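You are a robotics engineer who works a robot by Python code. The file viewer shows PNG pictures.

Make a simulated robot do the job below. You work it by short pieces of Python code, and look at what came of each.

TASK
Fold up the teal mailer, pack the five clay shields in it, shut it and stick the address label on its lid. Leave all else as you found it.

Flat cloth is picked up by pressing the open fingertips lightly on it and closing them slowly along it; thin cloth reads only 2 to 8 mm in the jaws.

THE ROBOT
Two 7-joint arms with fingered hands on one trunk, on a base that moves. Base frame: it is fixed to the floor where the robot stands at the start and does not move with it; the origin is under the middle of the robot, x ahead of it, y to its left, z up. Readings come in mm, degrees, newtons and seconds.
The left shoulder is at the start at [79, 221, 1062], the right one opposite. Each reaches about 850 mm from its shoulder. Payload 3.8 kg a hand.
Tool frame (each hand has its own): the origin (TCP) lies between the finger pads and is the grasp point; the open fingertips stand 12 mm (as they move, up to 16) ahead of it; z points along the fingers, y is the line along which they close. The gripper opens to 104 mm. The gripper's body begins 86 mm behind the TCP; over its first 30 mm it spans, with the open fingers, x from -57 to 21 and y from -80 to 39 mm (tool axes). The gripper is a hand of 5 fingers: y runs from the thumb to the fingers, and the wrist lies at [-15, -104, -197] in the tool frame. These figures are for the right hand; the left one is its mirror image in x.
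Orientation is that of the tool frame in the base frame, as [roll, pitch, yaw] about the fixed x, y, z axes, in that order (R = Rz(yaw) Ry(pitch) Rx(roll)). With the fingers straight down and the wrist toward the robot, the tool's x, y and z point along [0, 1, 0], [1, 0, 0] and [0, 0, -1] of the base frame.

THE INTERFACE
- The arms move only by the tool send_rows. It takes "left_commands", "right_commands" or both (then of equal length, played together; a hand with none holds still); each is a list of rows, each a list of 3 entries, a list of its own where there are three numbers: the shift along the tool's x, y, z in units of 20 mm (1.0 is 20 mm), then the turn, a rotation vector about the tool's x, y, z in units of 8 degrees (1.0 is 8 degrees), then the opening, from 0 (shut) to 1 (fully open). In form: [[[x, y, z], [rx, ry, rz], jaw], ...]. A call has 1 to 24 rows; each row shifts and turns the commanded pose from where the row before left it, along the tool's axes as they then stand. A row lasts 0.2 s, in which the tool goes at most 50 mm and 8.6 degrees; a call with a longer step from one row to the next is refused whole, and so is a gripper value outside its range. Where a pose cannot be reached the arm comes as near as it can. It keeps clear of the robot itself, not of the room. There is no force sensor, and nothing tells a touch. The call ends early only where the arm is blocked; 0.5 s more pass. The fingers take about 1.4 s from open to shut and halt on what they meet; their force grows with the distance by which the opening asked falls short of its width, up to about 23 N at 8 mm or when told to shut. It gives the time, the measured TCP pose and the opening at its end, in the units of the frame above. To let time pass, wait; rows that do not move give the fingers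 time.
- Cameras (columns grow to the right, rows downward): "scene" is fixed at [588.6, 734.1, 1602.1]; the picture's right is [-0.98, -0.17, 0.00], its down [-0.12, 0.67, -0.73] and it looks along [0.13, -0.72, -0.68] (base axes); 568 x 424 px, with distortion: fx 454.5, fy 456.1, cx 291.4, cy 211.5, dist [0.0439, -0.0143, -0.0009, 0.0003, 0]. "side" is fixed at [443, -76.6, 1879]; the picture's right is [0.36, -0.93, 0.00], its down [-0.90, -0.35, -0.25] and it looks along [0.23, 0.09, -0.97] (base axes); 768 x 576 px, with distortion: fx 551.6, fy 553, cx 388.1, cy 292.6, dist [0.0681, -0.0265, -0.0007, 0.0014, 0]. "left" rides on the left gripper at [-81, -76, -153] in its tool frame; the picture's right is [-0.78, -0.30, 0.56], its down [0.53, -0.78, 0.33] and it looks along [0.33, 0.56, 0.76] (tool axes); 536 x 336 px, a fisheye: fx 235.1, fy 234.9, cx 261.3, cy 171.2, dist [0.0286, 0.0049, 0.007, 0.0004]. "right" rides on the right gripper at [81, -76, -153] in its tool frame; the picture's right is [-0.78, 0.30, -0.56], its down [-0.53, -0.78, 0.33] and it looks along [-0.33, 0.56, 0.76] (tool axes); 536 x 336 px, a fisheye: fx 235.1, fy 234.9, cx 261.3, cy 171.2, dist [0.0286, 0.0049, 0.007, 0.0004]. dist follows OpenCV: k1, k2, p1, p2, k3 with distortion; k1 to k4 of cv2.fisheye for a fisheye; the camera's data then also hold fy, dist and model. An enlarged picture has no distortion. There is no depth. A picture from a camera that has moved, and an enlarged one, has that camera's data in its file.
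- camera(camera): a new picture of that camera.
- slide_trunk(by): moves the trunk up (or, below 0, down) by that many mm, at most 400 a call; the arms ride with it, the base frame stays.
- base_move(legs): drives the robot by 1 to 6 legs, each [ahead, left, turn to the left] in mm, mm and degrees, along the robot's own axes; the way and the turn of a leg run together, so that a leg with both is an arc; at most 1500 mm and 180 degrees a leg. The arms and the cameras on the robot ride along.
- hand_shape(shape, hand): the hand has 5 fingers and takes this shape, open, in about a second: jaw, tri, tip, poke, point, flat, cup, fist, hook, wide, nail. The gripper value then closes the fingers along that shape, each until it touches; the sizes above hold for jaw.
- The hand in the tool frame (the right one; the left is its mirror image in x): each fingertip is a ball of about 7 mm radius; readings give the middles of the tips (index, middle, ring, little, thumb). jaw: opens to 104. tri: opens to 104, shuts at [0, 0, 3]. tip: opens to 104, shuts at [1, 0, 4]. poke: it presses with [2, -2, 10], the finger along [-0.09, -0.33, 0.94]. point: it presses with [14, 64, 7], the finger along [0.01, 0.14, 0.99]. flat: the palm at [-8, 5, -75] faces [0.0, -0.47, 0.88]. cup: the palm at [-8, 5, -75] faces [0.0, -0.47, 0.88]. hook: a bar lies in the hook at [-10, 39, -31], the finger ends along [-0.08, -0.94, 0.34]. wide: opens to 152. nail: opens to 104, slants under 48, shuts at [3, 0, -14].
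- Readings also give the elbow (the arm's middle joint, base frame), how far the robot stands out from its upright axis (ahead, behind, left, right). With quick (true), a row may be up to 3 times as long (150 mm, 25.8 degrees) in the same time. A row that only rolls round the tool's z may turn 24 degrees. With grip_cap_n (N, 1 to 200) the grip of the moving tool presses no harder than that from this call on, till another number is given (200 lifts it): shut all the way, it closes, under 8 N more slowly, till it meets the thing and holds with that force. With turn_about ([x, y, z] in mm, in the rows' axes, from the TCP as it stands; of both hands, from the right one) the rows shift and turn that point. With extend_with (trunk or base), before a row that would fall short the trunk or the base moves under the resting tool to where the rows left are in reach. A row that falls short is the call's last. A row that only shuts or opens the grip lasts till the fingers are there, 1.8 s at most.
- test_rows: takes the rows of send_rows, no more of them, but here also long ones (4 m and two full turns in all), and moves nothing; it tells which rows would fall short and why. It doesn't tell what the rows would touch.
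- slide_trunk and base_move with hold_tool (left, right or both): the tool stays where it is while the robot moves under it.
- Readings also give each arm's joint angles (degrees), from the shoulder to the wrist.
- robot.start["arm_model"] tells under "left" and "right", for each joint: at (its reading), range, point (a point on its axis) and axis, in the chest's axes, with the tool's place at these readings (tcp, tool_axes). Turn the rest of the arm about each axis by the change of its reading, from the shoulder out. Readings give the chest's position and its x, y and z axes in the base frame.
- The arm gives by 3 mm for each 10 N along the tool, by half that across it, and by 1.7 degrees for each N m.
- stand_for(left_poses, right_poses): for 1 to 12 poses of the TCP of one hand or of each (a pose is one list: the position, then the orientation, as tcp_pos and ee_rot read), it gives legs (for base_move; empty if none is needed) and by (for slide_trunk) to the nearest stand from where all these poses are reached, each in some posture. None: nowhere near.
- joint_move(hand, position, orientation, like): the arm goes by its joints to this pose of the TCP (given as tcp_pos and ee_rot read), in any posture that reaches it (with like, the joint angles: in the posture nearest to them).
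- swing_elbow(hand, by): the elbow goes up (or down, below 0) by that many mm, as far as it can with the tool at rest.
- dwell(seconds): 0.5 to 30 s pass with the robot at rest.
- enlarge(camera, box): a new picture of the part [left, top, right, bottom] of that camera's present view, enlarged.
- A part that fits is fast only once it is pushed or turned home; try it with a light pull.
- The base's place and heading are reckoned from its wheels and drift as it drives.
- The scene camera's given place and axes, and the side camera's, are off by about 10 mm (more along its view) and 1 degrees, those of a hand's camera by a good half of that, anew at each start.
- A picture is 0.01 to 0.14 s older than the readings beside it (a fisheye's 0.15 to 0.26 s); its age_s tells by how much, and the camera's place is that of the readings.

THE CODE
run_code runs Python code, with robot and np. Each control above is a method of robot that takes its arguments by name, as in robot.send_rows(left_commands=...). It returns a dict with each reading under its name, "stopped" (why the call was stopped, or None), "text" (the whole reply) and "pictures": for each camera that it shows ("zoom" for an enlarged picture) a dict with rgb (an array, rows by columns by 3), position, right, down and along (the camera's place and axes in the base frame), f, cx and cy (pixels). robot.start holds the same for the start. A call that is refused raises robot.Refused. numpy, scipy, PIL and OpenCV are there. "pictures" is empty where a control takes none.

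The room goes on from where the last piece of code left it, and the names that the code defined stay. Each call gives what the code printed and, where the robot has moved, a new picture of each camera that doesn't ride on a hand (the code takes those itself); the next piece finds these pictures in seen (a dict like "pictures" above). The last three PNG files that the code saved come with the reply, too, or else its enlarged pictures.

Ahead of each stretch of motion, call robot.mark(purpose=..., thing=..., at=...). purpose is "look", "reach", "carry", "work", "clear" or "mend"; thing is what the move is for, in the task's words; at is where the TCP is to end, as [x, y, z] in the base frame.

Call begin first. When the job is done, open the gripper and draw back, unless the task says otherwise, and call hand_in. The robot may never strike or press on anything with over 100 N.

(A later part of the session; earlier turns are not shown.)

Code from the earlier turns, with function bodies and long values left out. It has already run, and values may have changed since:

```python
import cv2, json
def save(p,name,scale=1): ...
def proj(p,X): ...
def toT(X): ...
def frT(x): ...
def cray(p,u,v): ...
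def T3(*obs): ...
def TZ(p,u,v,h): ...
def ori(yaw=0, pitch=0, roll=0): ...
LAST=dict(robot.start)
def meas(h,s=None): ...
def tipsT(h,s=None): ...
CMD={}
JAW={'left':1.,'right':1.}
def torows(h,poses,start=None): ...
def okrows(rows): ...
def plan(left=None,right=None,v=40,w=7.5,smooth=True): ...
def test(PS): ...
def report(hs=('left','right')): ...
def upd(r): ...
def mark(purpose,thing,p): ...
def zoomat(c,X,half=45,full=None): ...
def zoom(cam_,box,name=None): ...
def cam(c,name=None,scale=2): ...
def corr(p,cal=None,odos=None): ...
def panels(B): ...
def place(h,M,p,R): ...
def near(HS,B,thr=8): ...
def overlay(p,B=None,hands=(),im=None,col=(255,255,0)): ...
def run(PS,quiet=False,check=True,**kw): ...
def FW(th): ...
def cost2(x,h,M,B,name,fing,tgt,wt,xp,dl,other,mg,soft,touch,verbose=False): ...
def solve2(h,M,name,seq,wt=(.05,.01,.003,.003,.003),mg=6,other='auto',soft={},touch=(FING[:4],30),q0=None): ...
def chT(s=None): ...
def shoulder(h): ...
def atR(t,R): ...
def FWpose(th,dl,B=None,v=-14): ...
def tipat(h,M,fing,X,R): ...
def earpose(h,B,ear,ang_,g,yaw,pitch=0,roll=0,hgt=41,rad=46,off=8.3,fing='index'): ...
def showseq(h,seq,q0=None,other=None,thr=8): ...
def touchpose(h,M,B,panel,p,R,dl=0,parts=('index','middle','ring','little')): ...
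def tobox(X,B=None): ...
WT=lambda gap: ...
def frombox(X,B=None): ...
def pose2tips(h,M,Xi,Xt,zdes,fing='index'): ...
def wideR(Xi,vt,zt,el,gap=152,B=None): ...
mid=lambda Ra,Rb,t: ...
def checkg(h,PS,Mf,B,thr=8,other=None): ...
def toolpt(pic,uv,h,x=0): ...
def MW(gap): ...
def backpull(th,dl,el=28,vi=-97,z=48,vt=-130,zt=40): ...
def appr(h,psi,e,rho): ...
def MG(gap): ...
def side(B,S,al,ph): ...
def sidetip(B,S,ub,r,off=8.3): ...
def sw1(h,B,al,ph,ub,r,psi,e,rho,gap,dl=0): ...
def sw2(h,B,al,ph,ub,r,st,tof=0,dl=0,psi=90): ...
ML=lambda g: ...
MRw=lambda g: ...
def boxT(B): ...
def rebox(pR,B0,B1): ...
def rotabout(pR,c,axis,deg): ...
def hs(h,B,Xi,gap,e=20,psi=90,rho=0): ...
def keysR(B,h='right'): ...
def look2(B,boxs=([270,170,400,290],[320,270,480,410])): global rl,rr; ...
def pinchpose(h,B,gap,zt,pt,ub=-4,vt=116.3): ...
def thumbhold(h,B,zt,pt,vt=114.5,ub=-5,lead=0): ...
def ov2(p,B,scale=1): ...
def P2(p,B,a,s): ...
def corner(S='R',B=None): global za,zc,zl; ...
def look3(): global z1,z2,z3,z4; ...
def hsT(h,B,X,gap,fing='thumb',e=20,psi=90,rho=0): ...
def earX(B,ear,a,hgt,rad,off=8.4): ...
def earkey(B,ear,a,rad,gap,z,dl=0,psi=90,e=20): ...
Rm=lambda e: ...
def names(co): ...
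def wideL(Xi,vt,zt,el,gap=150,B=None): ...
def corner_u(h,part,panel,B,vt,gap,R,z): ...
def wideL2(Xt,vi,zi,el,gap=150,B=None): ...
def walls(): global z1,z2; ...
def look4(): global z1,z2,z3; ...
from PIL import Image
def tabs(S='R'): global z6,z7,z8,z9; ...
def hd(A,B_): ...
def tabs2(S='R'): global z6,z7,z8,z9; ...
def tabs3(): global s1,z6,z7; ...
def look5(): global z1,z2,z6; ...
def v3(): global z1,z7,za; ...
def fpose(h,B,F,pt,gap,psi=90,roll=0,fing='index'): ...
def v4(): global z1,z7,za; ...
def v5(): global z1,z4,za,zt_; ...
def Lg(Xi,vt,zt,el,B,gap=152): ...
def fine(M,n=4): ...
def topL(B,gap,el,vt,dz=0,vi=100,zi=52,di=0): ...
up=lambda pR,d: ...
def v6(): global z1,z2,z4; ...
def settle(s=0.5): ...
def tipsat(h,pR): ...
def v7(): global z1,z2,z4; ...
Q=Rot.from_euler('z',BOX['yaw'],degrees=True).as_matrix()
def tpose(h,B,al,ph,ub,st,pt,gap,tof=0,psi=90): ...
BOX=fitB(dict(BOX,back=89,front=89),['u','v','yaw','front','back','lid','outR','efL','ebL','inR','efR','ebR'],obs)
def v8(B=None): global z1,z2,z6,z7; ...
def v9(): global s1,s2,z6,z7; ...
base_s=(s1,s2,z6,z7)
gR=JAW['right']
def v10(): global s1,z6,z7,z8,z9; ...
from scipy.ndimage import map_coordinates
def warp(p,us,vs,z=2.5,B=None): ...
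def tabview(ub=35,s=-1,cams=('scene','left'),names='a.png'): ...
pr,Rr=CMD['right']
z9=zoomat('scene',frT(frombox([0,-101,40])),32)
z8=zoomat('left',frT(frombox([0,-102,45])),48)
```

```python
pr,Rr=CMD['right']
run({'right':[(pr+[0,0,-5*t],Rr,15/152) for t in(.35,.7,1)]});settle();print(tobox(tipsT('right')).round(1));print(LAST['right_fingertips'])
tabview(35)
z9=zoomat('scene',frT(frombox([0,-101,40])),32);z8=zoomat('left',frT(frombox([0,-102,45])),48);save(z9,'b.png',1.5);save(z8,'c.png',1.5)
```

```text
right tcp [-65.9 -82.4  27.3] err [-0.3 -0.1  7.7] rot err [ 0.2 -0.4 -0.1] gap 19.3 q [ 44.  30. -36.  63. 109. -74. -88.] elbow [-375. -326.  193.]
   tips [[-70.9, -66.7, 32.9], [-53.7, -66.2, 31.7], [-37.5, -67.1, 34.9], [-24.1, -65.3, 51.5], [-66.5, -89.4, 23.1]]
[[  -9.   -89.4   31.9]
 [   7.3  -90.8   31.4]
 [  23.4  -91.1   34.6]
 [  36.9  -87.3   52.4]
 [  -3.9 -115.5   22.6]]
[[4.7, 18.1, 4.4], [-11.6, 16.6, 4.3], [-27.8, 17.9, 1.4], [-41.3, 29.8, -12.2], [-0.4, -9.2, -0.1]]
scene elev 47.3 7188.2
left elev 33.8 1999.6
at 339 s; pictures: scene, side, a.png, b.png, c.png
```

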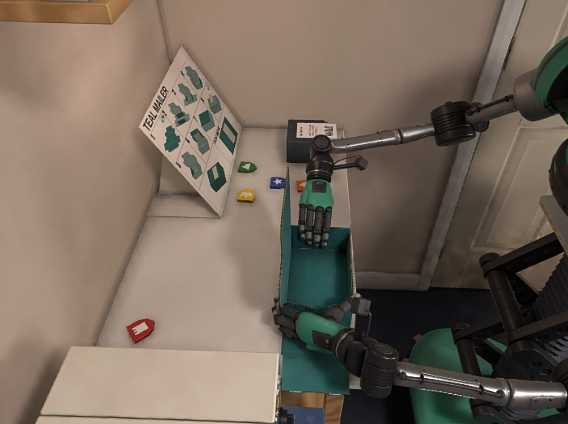

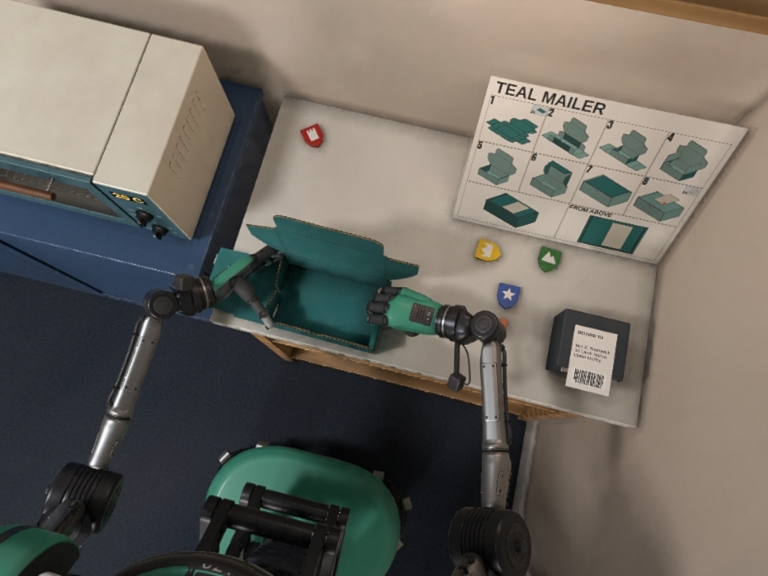

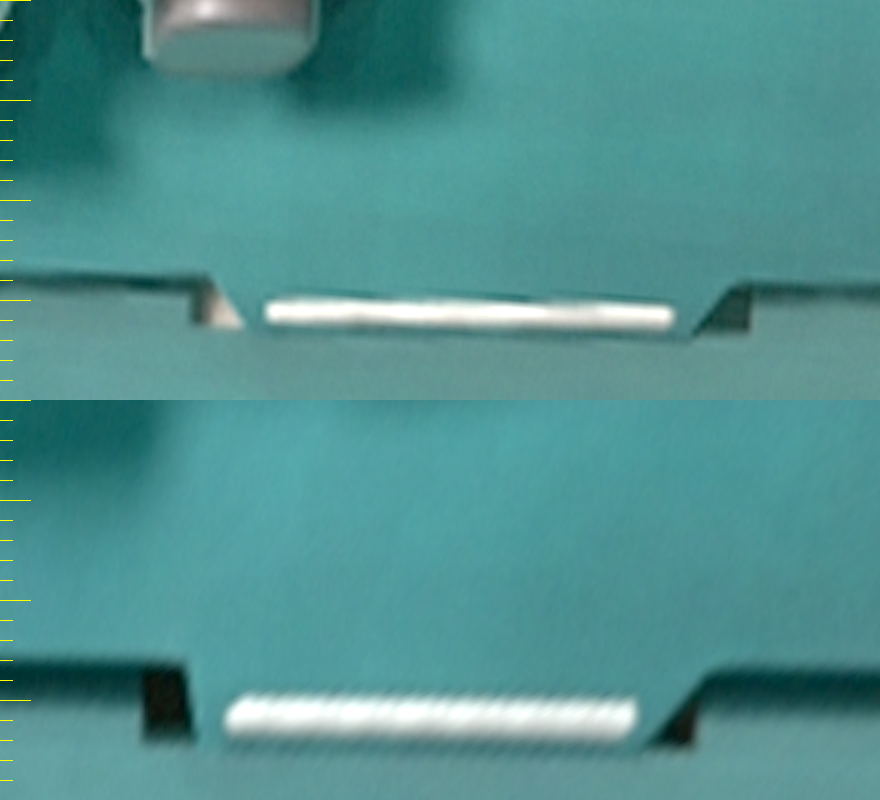

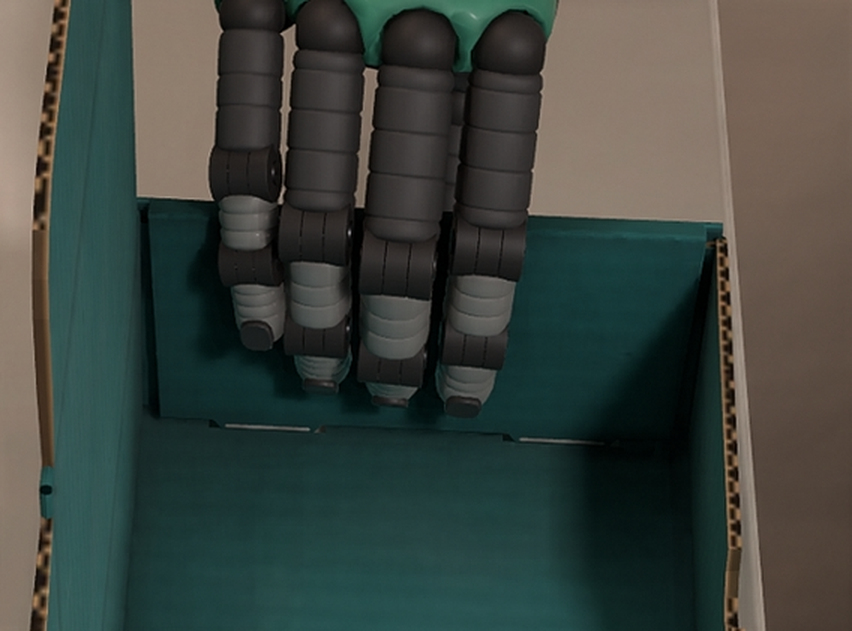

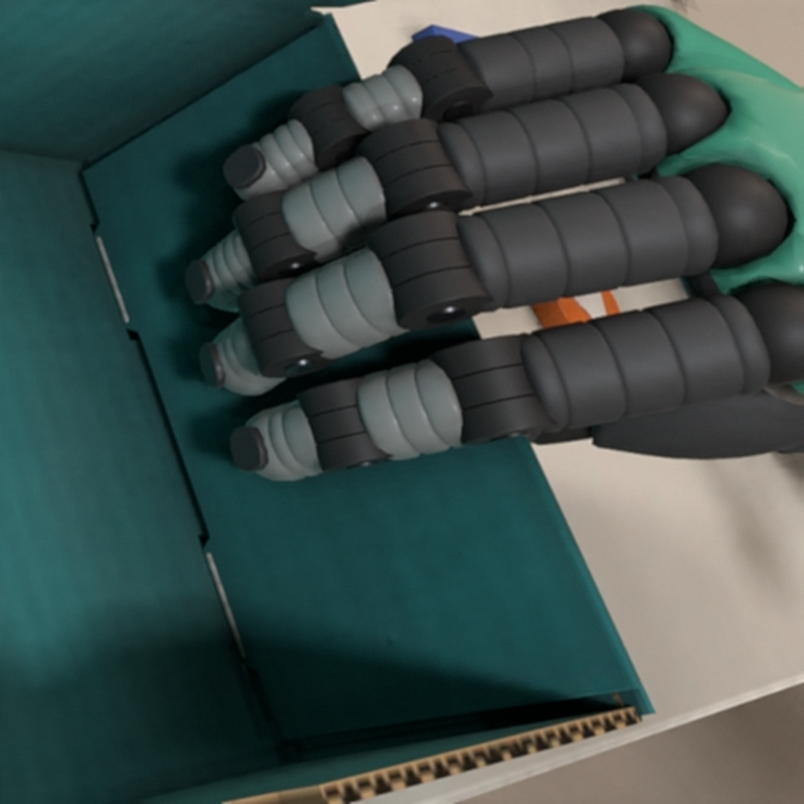

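```python
pr,Rr=CMD['right'];pm,_=meas('right')
cT=frombox([0,-103,45])+(pr-pm)
rows=[]
for t in(.3,.65,1):
    a=rotabout((pr,Rr),cT,Q[:,0],3*t);rows.append((a[0]+[0,0,-5.5*t],a[1],15/152))
run({'right':rows});settle();print(tobox(tipsT('right')).round(1));print(LAST['right_fingertips']);print(LAST['text'][-300:])
tabview(35)
z9=zoomat('scene',frT(frombox([0,-101,40])),32);z7=zoomat('right',frT(frombox([-60,-102,70])),20);z8=zoomat('left',frT(frombox([-60,-102,70])),14);save(z9,'b.png',1.5);Image.fromarray(np.hstack([z7['rgb'],z8['rgb']])).save('c.png')
```

```text
right tcp [-64.9 -81.8  23.9] err [ 0.7 -0.5 10. ] rot err [-0.2 -0.8 -0. ] gap 19.0 q [ 43.  29. -35.  60. 111. -75. -91.] elbow [-377. -323.  190.]
   tips [[-69.6, -62.2, 30.3], [-52.8, -65.9, 29.1], [-37.0, -69.3, 30.8], [-21.5, -62.7, 51.4], [-65.7, -89.4, 17.5]]
[[  -8.4  -87.2   30.3]
 [   8.5  -90.2   29.2]
 [  24.4  -93.2   30.9]
 [  39.6  -86.    51.5]
 [  -2.3 -115.2   16.1]]
[[5.3, 19.9, 4.7], [-11.6, 16.6, 4.3], [-27.5, 14.9, 1.5], [-43.0, 31.8, -12.0], [-0.7, -11.4, 2.1]]
-90.9]
right_elbow: [367.0, -278.2, 989.7]
trunk travel left (down, up): [-261.0, 195.0]
robot x, y, heading: [107.1, 41.1, 7.2]
stands out: [636.0, 374.0, 342.0, 418.0]
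chest position: [101.0, 39.4, 1189.3]
chest axes: [[0.9872, 0.1252, -0.0988], [-0.1259, 0.992, -0.0007], [0.0979, 0.0132, 0.9951]]
scene elev 47.3 7188.2
left elev 33.8 1999.6
at 340 s; pictures: scene, side, a.png, b.png, c.png
```

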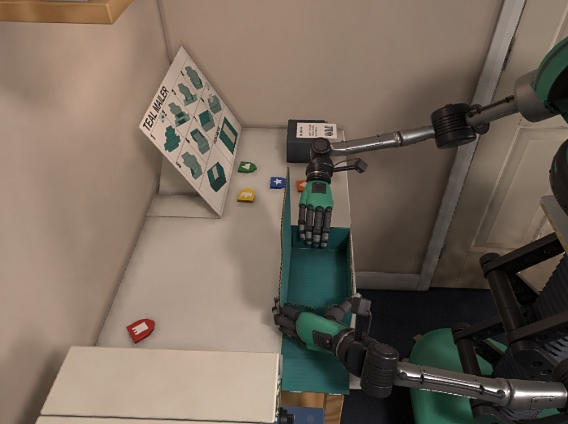

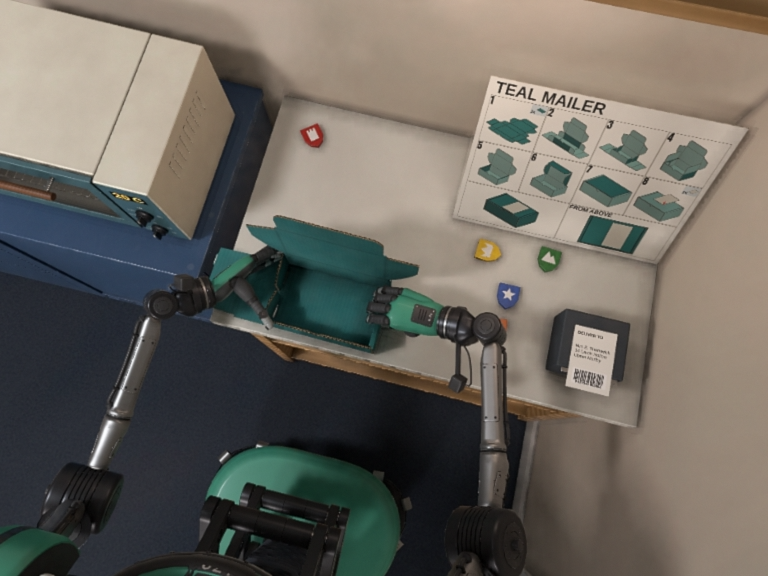

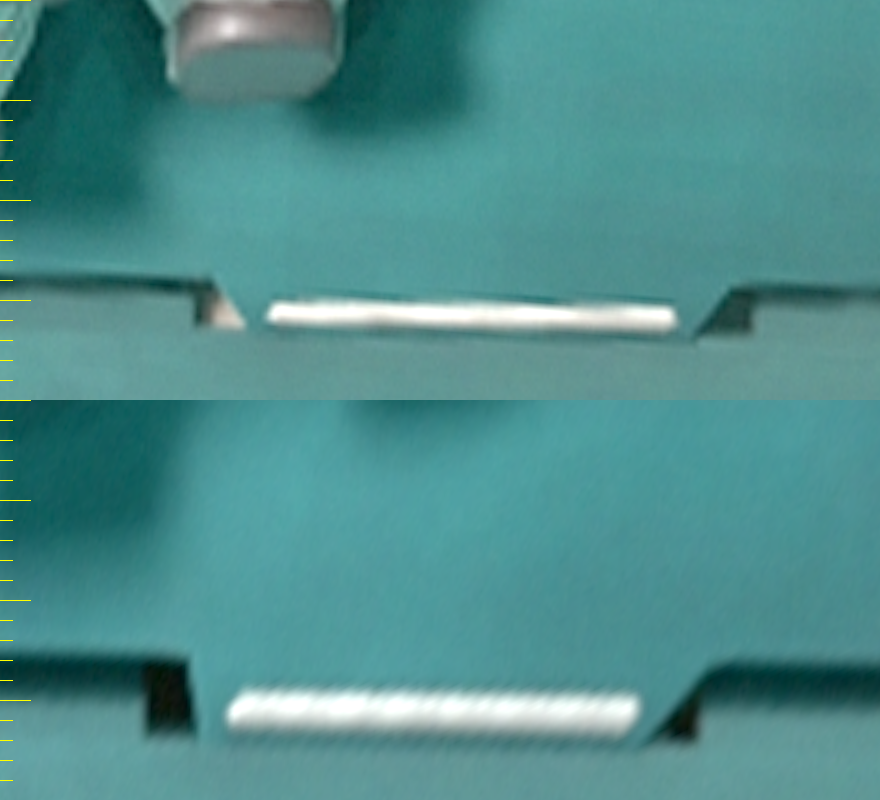

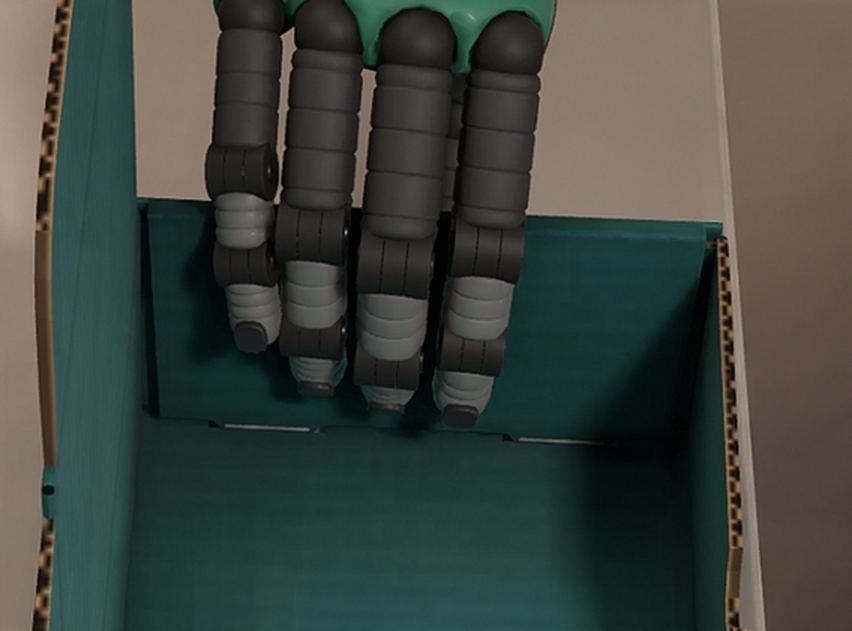

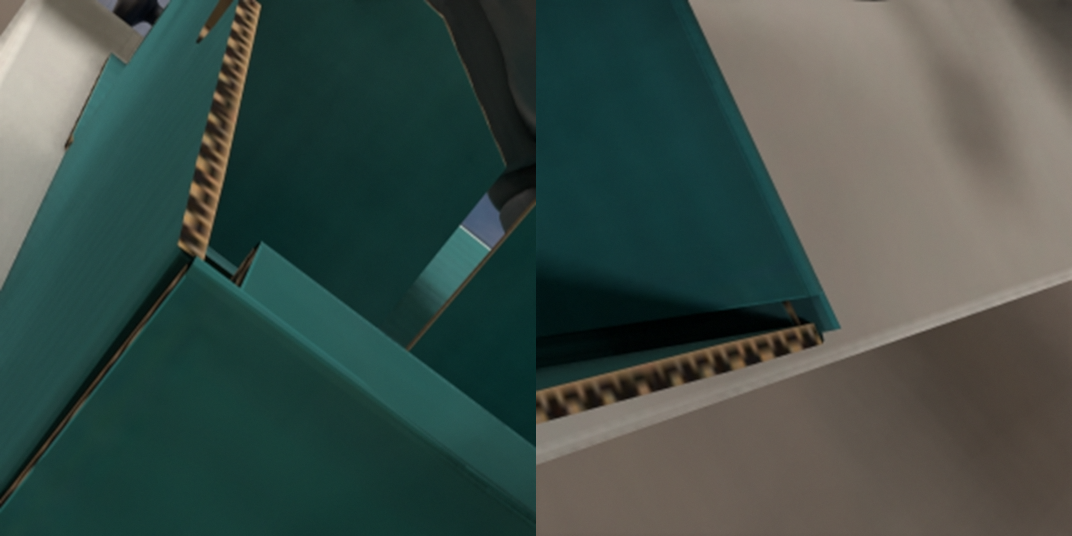

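```python
pr,Rr=CMD['right']
run({'right':[(pr,Rr,4/152)]*2},grip_cap_n=8);settle();print(tobox(tipsT('right')).round(1));print(LAST['right_fingertips'])
tabview(35)
z9=zoomat('scene',frT(frombox([0,-101,40])),32);z7=zoomat('right',frT(frombox([-60,-102,70])),20);z8=zoomat('left',frT(frombox([-60,-102,70])),14);save(z9,'b.png',1.5);Image.fromarray(np.hstack([z7['rgb'],z8['rgb']])).save('c.png')
```

```text
right tcp [-64.6 -81.5  23.4] err [ 0.9 -0.2  9.5] rot err [-0.1 -0.8 -0. ] gap 22.3 q [ 43.  28. -35.  60. 111. -75. -91.] elbow [-377. -323.  190.]
   tips [[-70.4, -64.6, 30.2], [-53.6, -67.7, 28.9], [-37.9, -69.7, 30.6], [-22.6, -62.6, 51.2], [-65.2, -89.8, 17.3]]
[[  -9.3  -89.7   30.2]
 [   7.6  -92.2   29. ]
 [  23.4  -93.7   30.6]
 [  38.4  -86.1   51.3]
 [  -3.2 -114.7   17.3]]
[[6.3, 17.8, 3.0], [-10.6, 14.9, 2.9], [-26.4, 14.5, 0.9], [-41.7, 31.8, -12.4], [0.3, -10.3, 0.8]]
scene elev 47.3 7188.2
left elev 33.8 1999.6
at 342 s; pictures: scene, side, a.png, b.png, c.png
```

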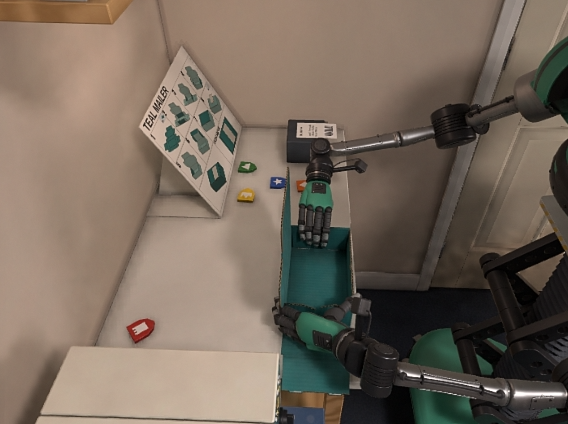

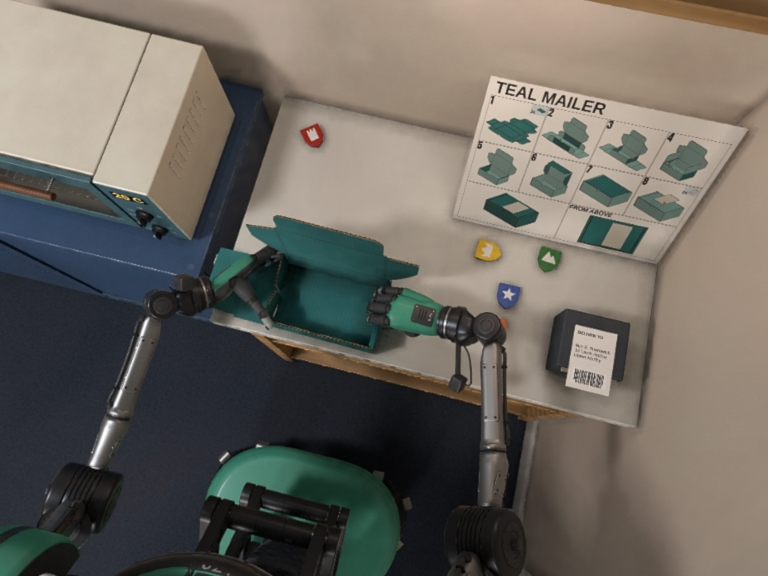

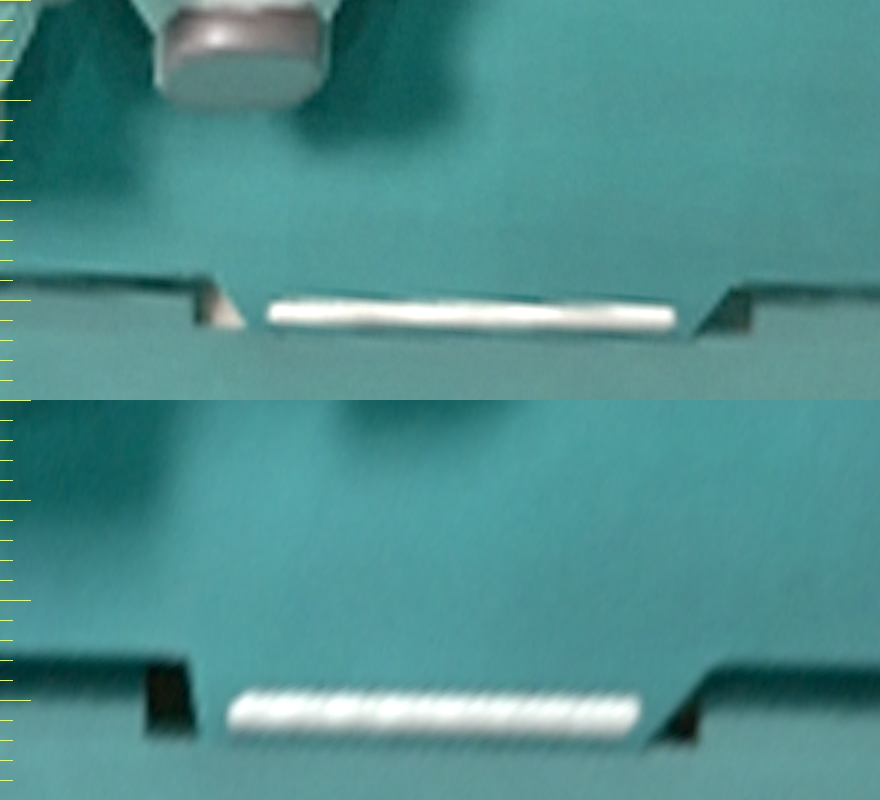

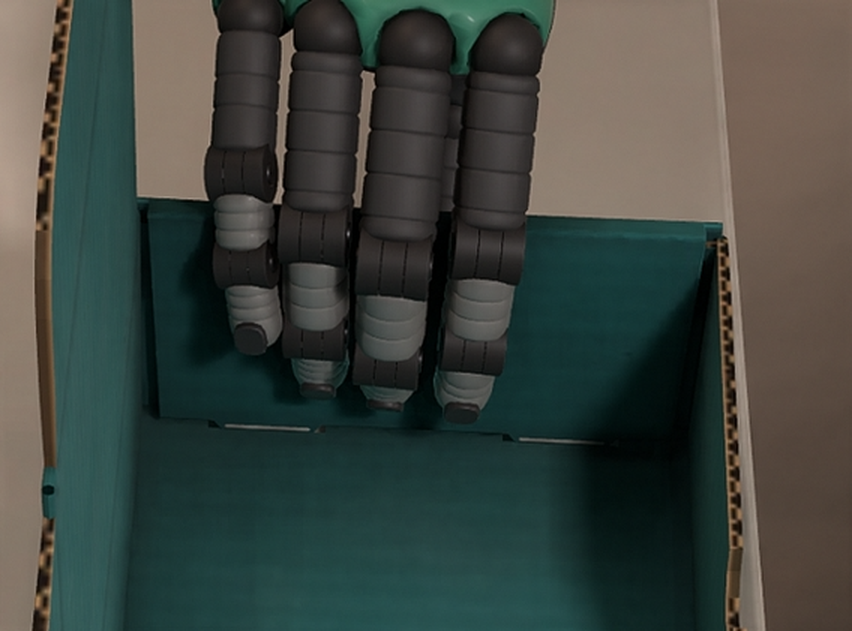

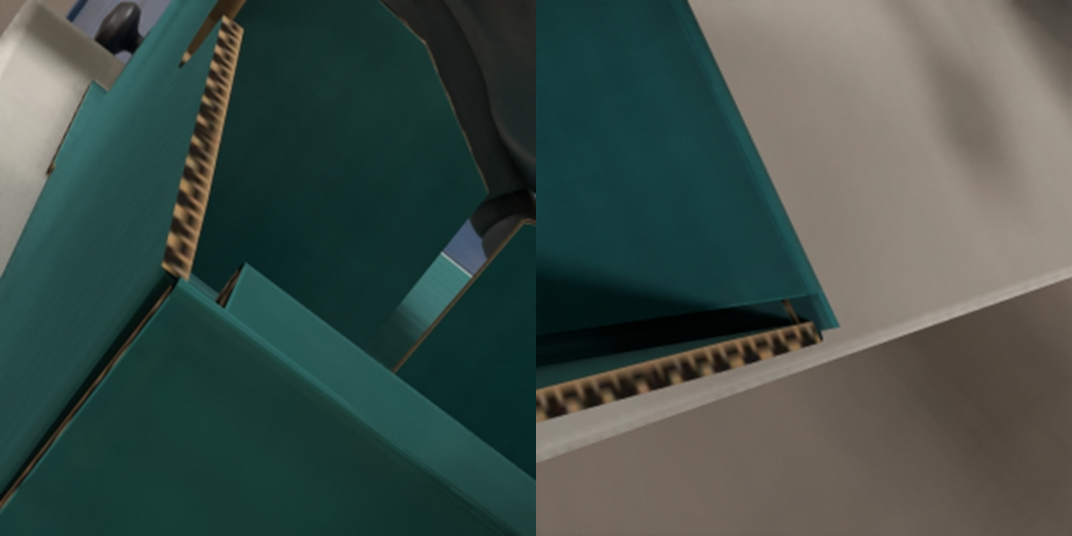

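```python
def vz(p,u,v):
    o,d=cray(p,u,v)[:2];o_=tobox(toT(o))[0];d_=tobox(toT(o+d))[0]-o_
    return o_[1:],np.degrees(np.arctan2(-d_[2],abs(d_[1])))
def sepn(p,a,b):
    (o,ea),(o,eb)=vz(p,*a),vz(p,*b);D=np.hypot(o[0]+105,o[1]-70)
    return round(ea,2),round(D*np.radians(eb-ea),2),round(D)
k=536/700
print('first right',sepn(base_s[3],(359*k,310*k),(243*k,358*k)))
print('now right',sepn(z7,(243,264),(180,277)))
z8=zoomat('left',frT(frombox([-62,-104,70])),7);z7=zoomat('right',frT(frombox([-62,-104,69])),12)
def enh(z,s=800):
    im=z['rgb'].astype(float);im=np.clip(im/np.percentile(im[...,1],60)*150,0,255).astype(np.uint8);return Image.fromarray(im).resize((s,int(s*im.shape[0]/im.shape[1])),Image.LANCZOS)
enh(z8).save('a.png');enh(z7).save('b.png')
z9=zoomat('side',frT(frombox([-55,-104,60])),10);enh(z9).save('c.png')
```

```text
first right (np.float64(41.8), np.float64(6.26), 157)
now right (np.float64(16.2), np.float64(3.83), 162)
at 342 s; pictures: a.png, b.png, c.png
```

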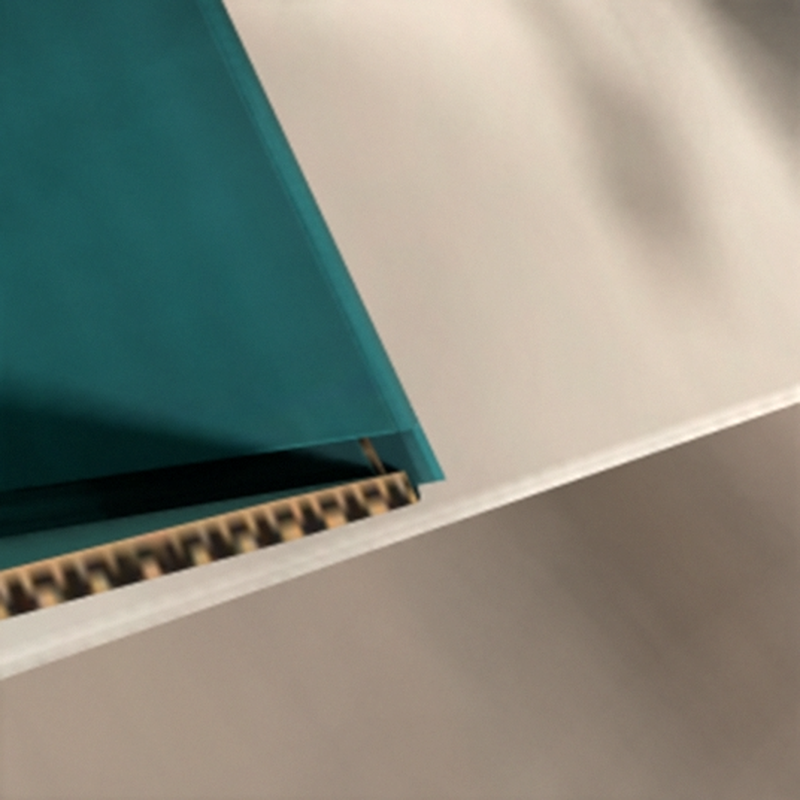

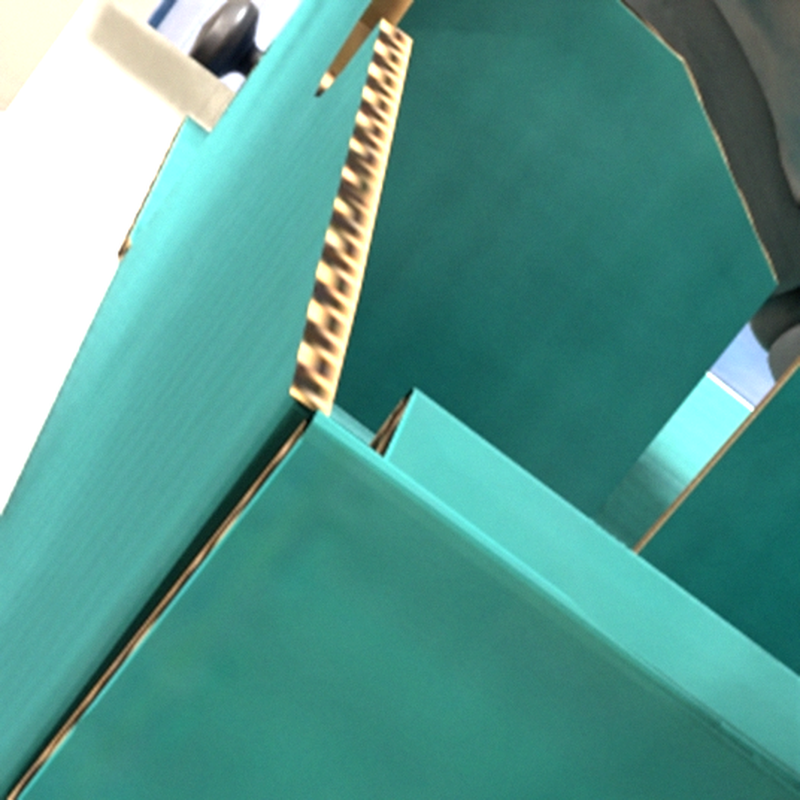

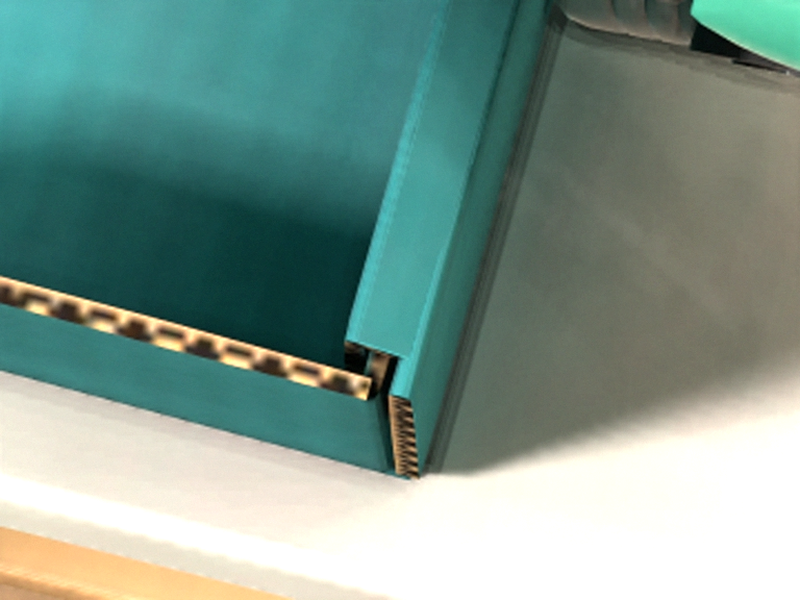

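```python
k=536/800;k2=768/800
A_,e1=T3((z8,412*k,432*k),(z7,413*k,389*k),(z9,355*k2,343*k2));B_,e2=T3((z8,444*k,479*k),(z7,317*k,411*k),(z9,402*k2,396*k2))
print(tobox(A_),e1,tobox(B_),e2)
print(tobox(TZ(z9,345*k2,341*k2,71)),tobox(TZ(z9,412*k2,360*k2,69)),tobox(TZ(z9,444*k2,0,71)),tobox(TZ(z9,519*k2,0,69)))
z1=zoom('side',[235,190,445,360]);Image.fromarray(overlay(z1,dict(BOX,outR=89,spR=73,inR=107))).save('a.png')
z2=zoom('scene',[280,205,365,268]);Image.fromarray(overlay(z2,dict(BOX,outR=89,spR=73,inR=107))).resize((1136,842),Image.LANCZOS).save('b.png')
report()
```

```text
[[ -63.  -101.9   69.9]] [1.6, 1.3, 0.7] [[ -67.  -108.4   67.8]] [1.5, 1.2, 0.8]
[[ -62.8 -100.3   71. ]] [[ -62.4 -107.9   69. ]] [[ -22.9 -100.1   71. ]] [[ -20.2 -108.    69. ]]
left tcp [-53.5 104.1  56.4] err [0.2 3.7 5.1] rot err [-0.   0.7  0.2] gap 141.9 q [ 17.  12.  -4.  88.  70. -57.  21.] elbow [-474.  306.  111.]
   tips [[23.5, 111.8, 52.4], [21.5, 116.2, 36.6], [20.3, 126.4, 23.2], [13.8, 152.2, 15.1], [-131.4, 113.6, 72.4]]
right tcp [-64.6 -81.5  23.4] err [ 0.9 -0.2  9.5] rot err [ 0.  -0.8 -0.1] gap 22.3 q [ 43.  28. -35.  60. 111. -75. -91.] elbow [-378. -321.  190.]
   tips [[-70.4, -64.6, 30.2], [-53.6, -67.8, 29.0], [-37.9, -69.8, 30.6], [-22.5, -62.7, 51.3], [-65.2, -89.8, 17.3]]
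at 342 s; pictures: a.png, b.png
```

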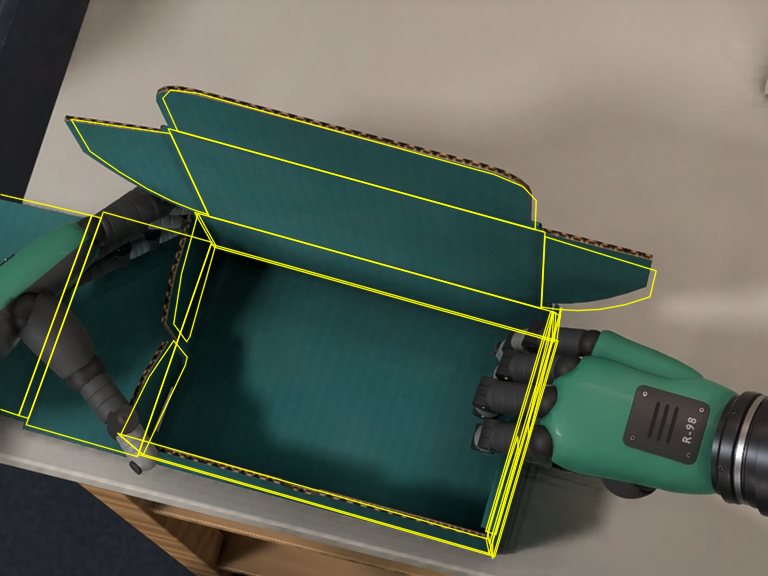

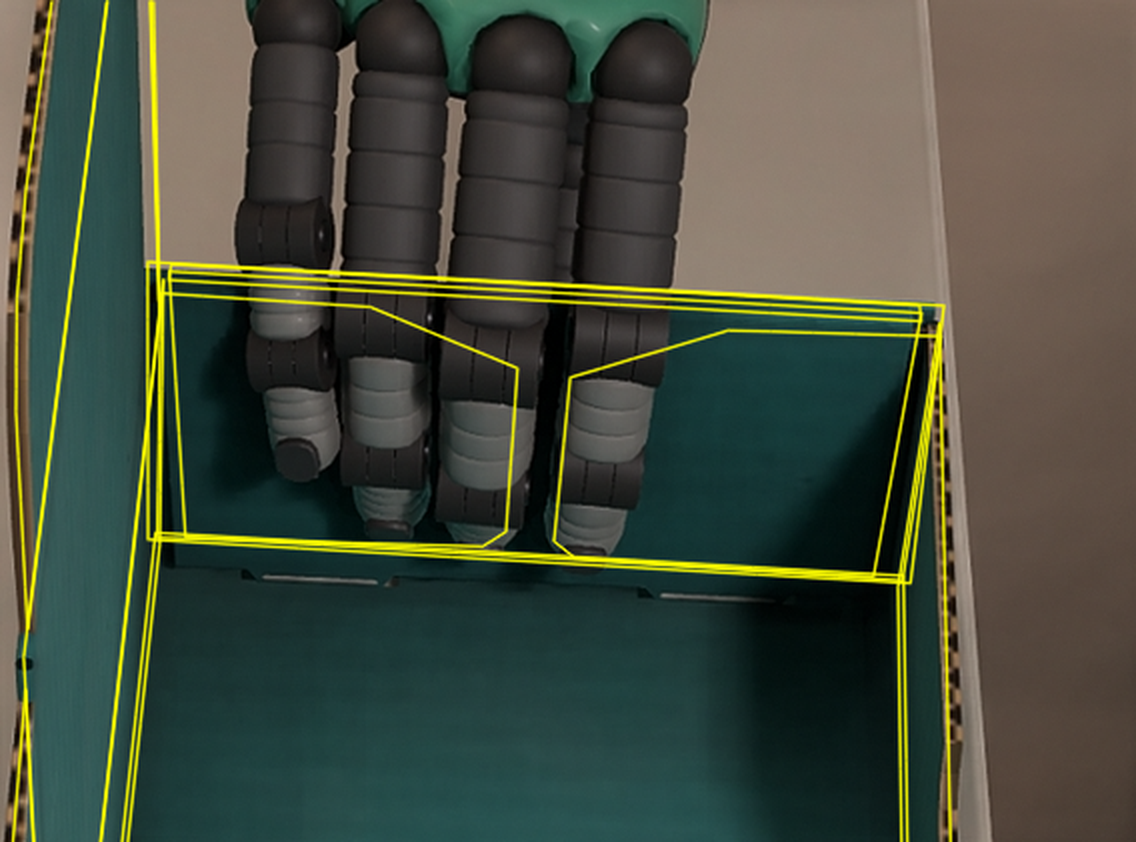

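```python
Bd=dict(BOX,outR=89.5,spR=73,inR=107);M=fine(MG(22));g22=22/152
def onsp(v_,z_,pt,u_=-8.5,gap=22): return fpose('right',BOX,[u_,v_,z_],pt,gap)
print(tobox(CMD['right'][0]+CMD['right'][1]@M['index'][-1,:3]))
way=[(-88,36,29),(-89,58,24),(-91,80,19),(-98,86,17),(-103,82,17),(-103,75,17),(-103,69,17)]
rows=[onsp(*w)+(g22,) for w in way]
for r_ in rows: print(near(place('right',M,r_[0],r_[1]),Bd,5))
print(okrows(torows('right',rows)));test({'right':rows})
```

```text
[[ -9.9 -88.9  20.1]]
{'little/inR': -3.1, 'little/spR': -3.1, 'little/outR': 2.8, 'little/ebR': 2.9, 'thumb/outR': 4.2}
{'little/inR': 1.2, 'little/spR': 1.2, 'ring/inR': 4.8}
{}
{}
{'middle/inR': 2.3, 'middle/spR': 2.3, 'index/inR': 2.4, 'index/spR': 2.4}
{'middle/inR': -4.7, 'middle/spR': -4.7, 'index/inR': -4.6, 'index/spR': -4.6, 'ring/inR': -0.6, 'ring/spR': -0.6, 'middle/outR': -0.5, 'index/outR': -0.5, 'ring/outR': 2.7}
{'middle/inR': -8.2, 'index/inR': -8.2, 'index/spR': -7.3, 'middle/spR': -7.0, 'ring/inR': -6.6, 'ring/spR': -6.6, 'index/outR': -2.7, 'middle/outR': -2.7, 'ring/outR': -1.8, 'ring/ebR': 3.2}
True
right 7 rows: every row is in reach
right fingertips at the last pose, as now bent (base frame): [[640.0, 1.0, 870.0], [658.0, 0.0, 869.0], [674.0, 1.0, 871.0], [687.0, 15.0, 888.0], [649.0, -25.0, 863.0]]
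at 342 s; pictures: scene, side
```

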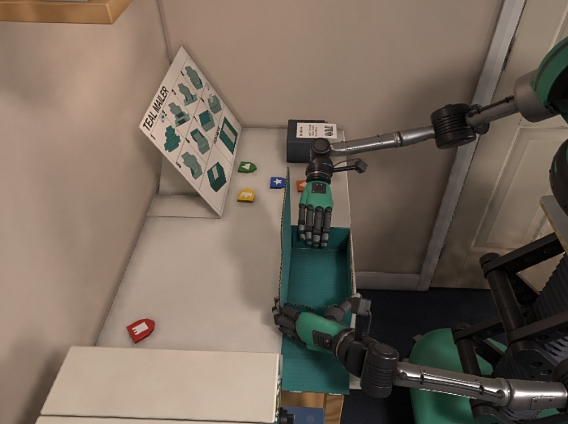

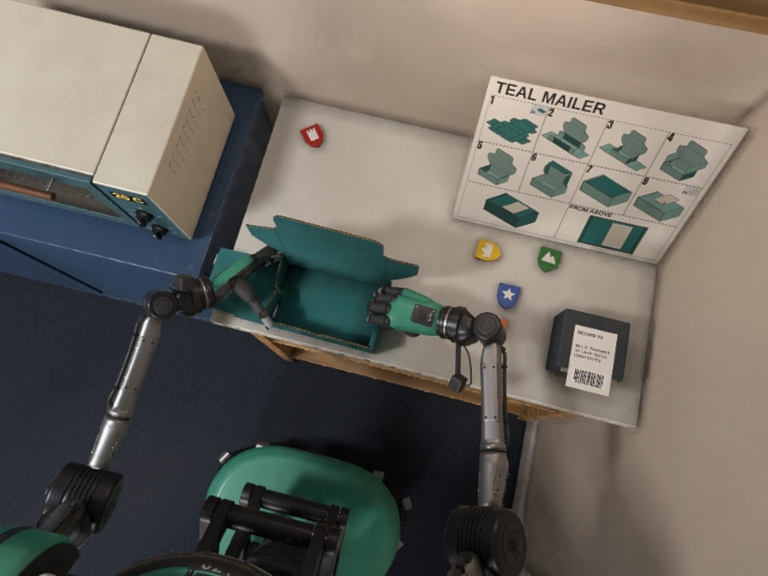

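```python
M=fine(MG(30));g30=30/152
way=[(-83,35,27),(-84,57,21),(-88,80,16),(-97,86.5,14),(-102.8,83,14),(-102.8,76,14),(-102.8,69,14)]
rows=[onsp(*w,gap=30)+(g30,) for w in way]
for r_ in rows: print(near(place('right',M,r_[0],r_[1]),Bd,4))
print(okrows(torows('right',rows)))
mark('work','top of the right side wall',rows[-1][0])
run({'right':rows},grip_cap_n=200);settle();print(tobox(tipsT('right')).round(1));print(LAST['right_fingertips'])
tabview(35)
z9=zoomat('scene',frT(frombox([0,-101,40])),32);z7=zoomat('right',frT(frombox([-60,-102,70])),20);z8=zoomat('left',frT(frombox([-60,-102,70])),14);save(z9,'b.png',1.5);Image.fromarray(np.hstack([z7['rgb'],z8['rgb']])).save('c.png')
```

```text
{'little/inR': 0.8, 'little/spR': 0.8}
{}
{}
{}
{'middle/inR': 3.3, 'middle/spR': 3.3, 'index/inR': 3.4, 'index/spR': 3.4}
{'middle/inR': -3.7, 'middle/spR': -3.7, 'index/inR': -3.6, 'index/spR': -3.6, 'middle/outR': 0.3, 'ring/inR': 0.4, 'ring/spR': 0.4, 'index/outR': 0.4, 'ring/outR': 3.7}
{'index/inR': -8.2, 'middle/inR': -8.2, 'index/spR': -7.1, 'middle/spR': -6.8, 'ring/inR': -6.6, 'ring/spR': -6.6, 'index/outR': -2.5, 'middle/outR': -2.5, 'ring/outR': -1.5, 'ring/ebR': 3.3}
True
right tcp [ -63.8 -105.5   76.6] err [ 1.  -5.3  9.2] rot err [-0.2 -0.6 -0.6] gap 28.1 q [ 50.  36. -40.  76.  98. -76. -70.] elbow [-368. -350.  227.]
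   tips [[-69.6, -86.5, 78.8], [-52.1, -86.9, 78.3], [-35.9, -89.1, 80.2], [-20.2, -84.7, 95.2], [-65.9, -120.0, 72.5]]
[[  -8.1 -111.7   78.3]
 [   9.4 -111.4   77.8]
 [  25.7 -113.1   79.7]
 [  41.2 -108.    94.7]
 [  -1.9 -146.6   70.2]]
[[6.6, 18.7, 2.3], [-10.9, 19.0, 3.0], [-27.2, 18.0, 1.0], [-42.8, 26.5, -12.2], [0.1, -17.1, 2.1]]
scene elev 47.3 7188.2
left elev 34.1 1999.6
at 344 s; pictures: scene, side, a.png, b.png, c.png
```

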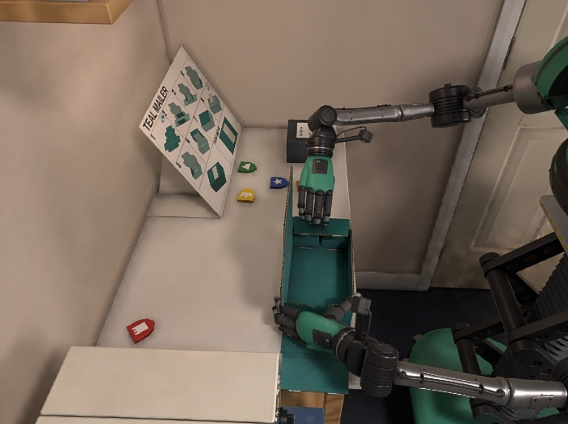

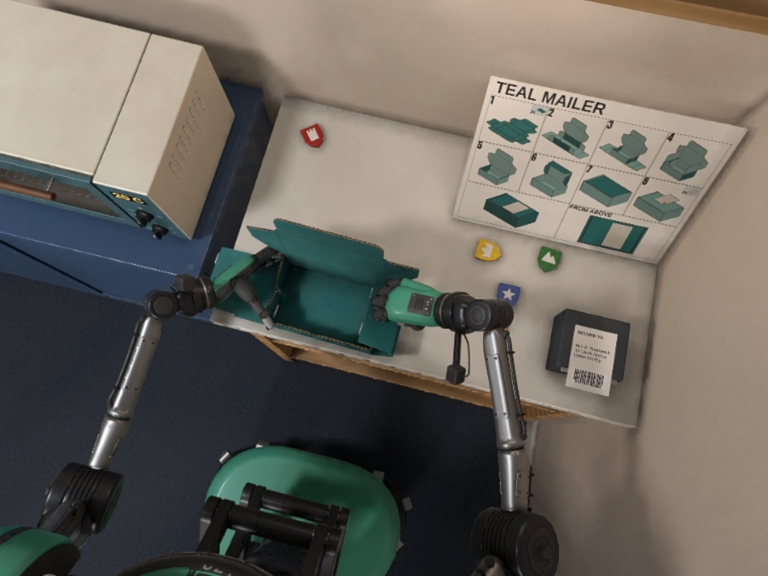

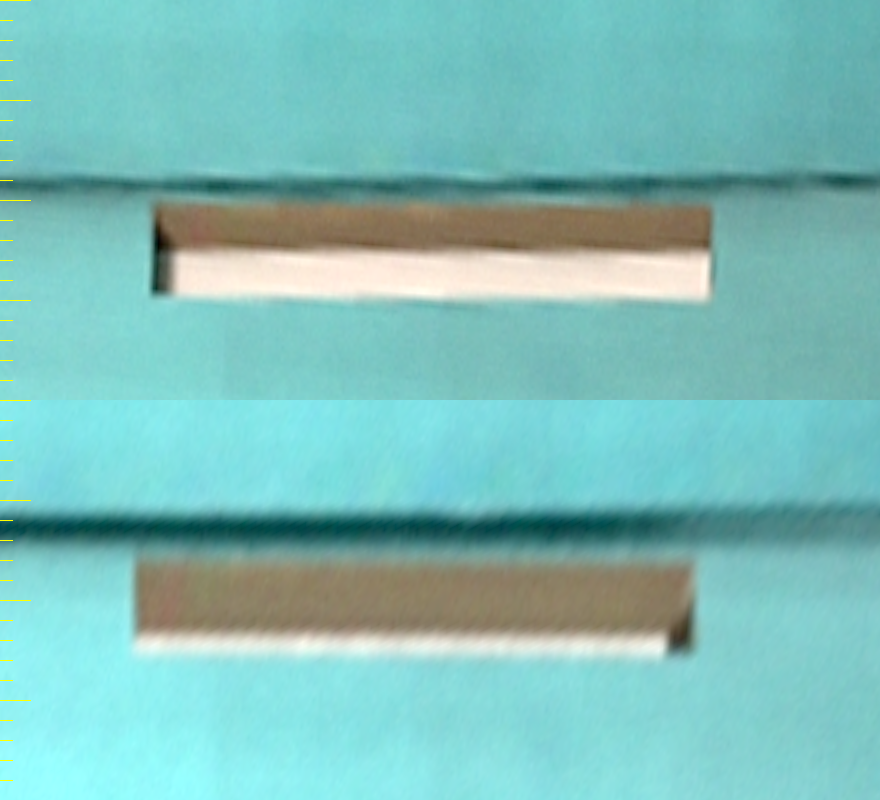

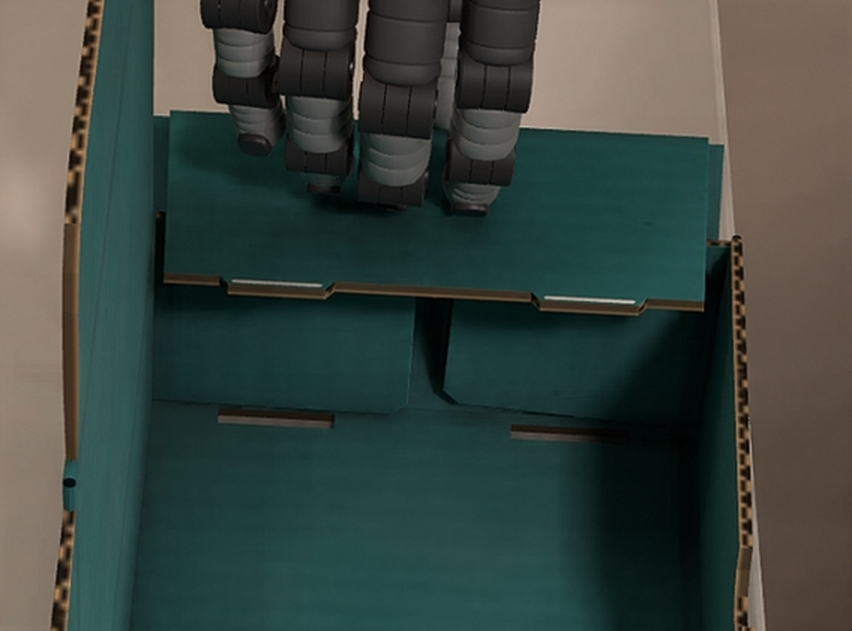

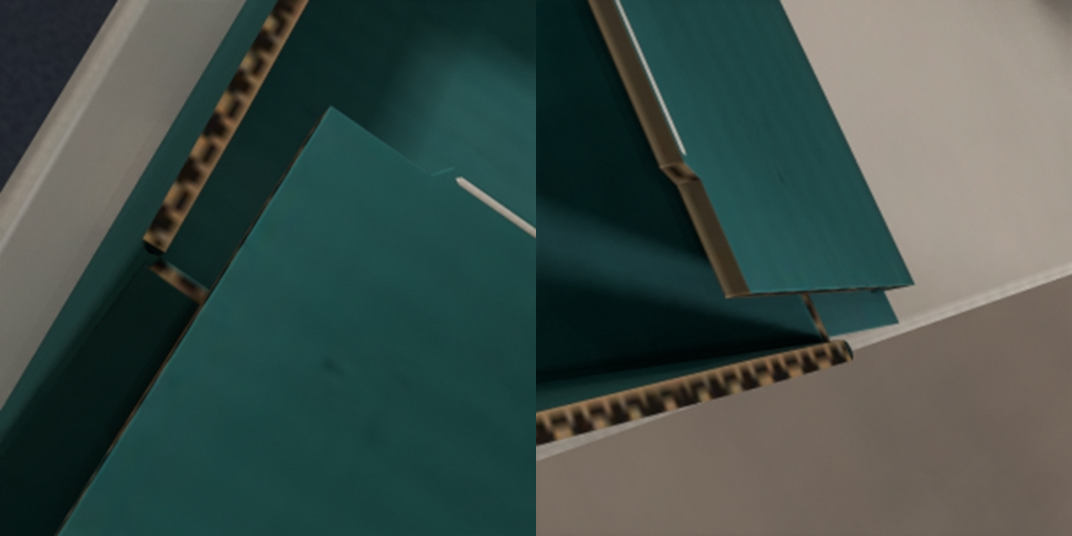

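```python
pr,Rr=CMD['right']
up1=(frombox([-4,-135,125]),ori(BOX['yaw']+87,30))
mark('mend','right side wall of the mailer',up1[0])
PS=plan(right=[(pr+[0,-6,20],Rr,44/152,14),(up1[0],up1[1],80/152,25)]);run(PS,quiet=True)
upd(robot.hand_shape(shape='tri',hand='right'));JAW['right']=1;settle()
print(LAST['right_fingertips'],LAST['right_finger_gap']);report()
z1=zoom('side',[330,235,470,340],'a.png');z2=zoomat('left',frT(up1[0]+[0,-20,25]),75);save(z2,'b.png',1.6);z3=cam('right','c.png')
```

```text
[[8.6, 55.9, 3.5], [-9.2, 58.1, 4.0], [-24.7, -7.2, -53.4], [-36.0, -8.5, -61.2], [-0.2, -59.4, 0.8]] 101.0
left tcp [-52.8 102.5  56.4] err [0.9 2.1 5.1] rot err [ 0.2  0.8 -0.1] gap 142.5 q [ 17.  12.  -4.  88.  70. -58.  21.] elbow [-474.  306.  112.]
   tips [[24.8, 109.3, 52.6], [22.2, 114.2, 36.5], [21.0, 124.5, 23.1], [14.7, 150.4, 15.1], [-130.1, 112.8, 73.6]]
right tcp [ -66.3 -110.1  124. ] err [ 0.4 -0.1 -1. ] rot err [-0.  -0.4 -0.4] gap 101.0 q [ 44.  38. -31.  78. 112. -74. -74.] elbow [-391. -365.  217.]
   tips [[-70.3, -59.4, 148.9], [-52.4, -58.9, 149.6], [-45.2, -145.2, 166.8], [-34.5, -151.3, 173.0], [-70.8, -161.0, 93.6]]
at 348 s; pictures: scene, side, a.png, b.png, c.png
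```

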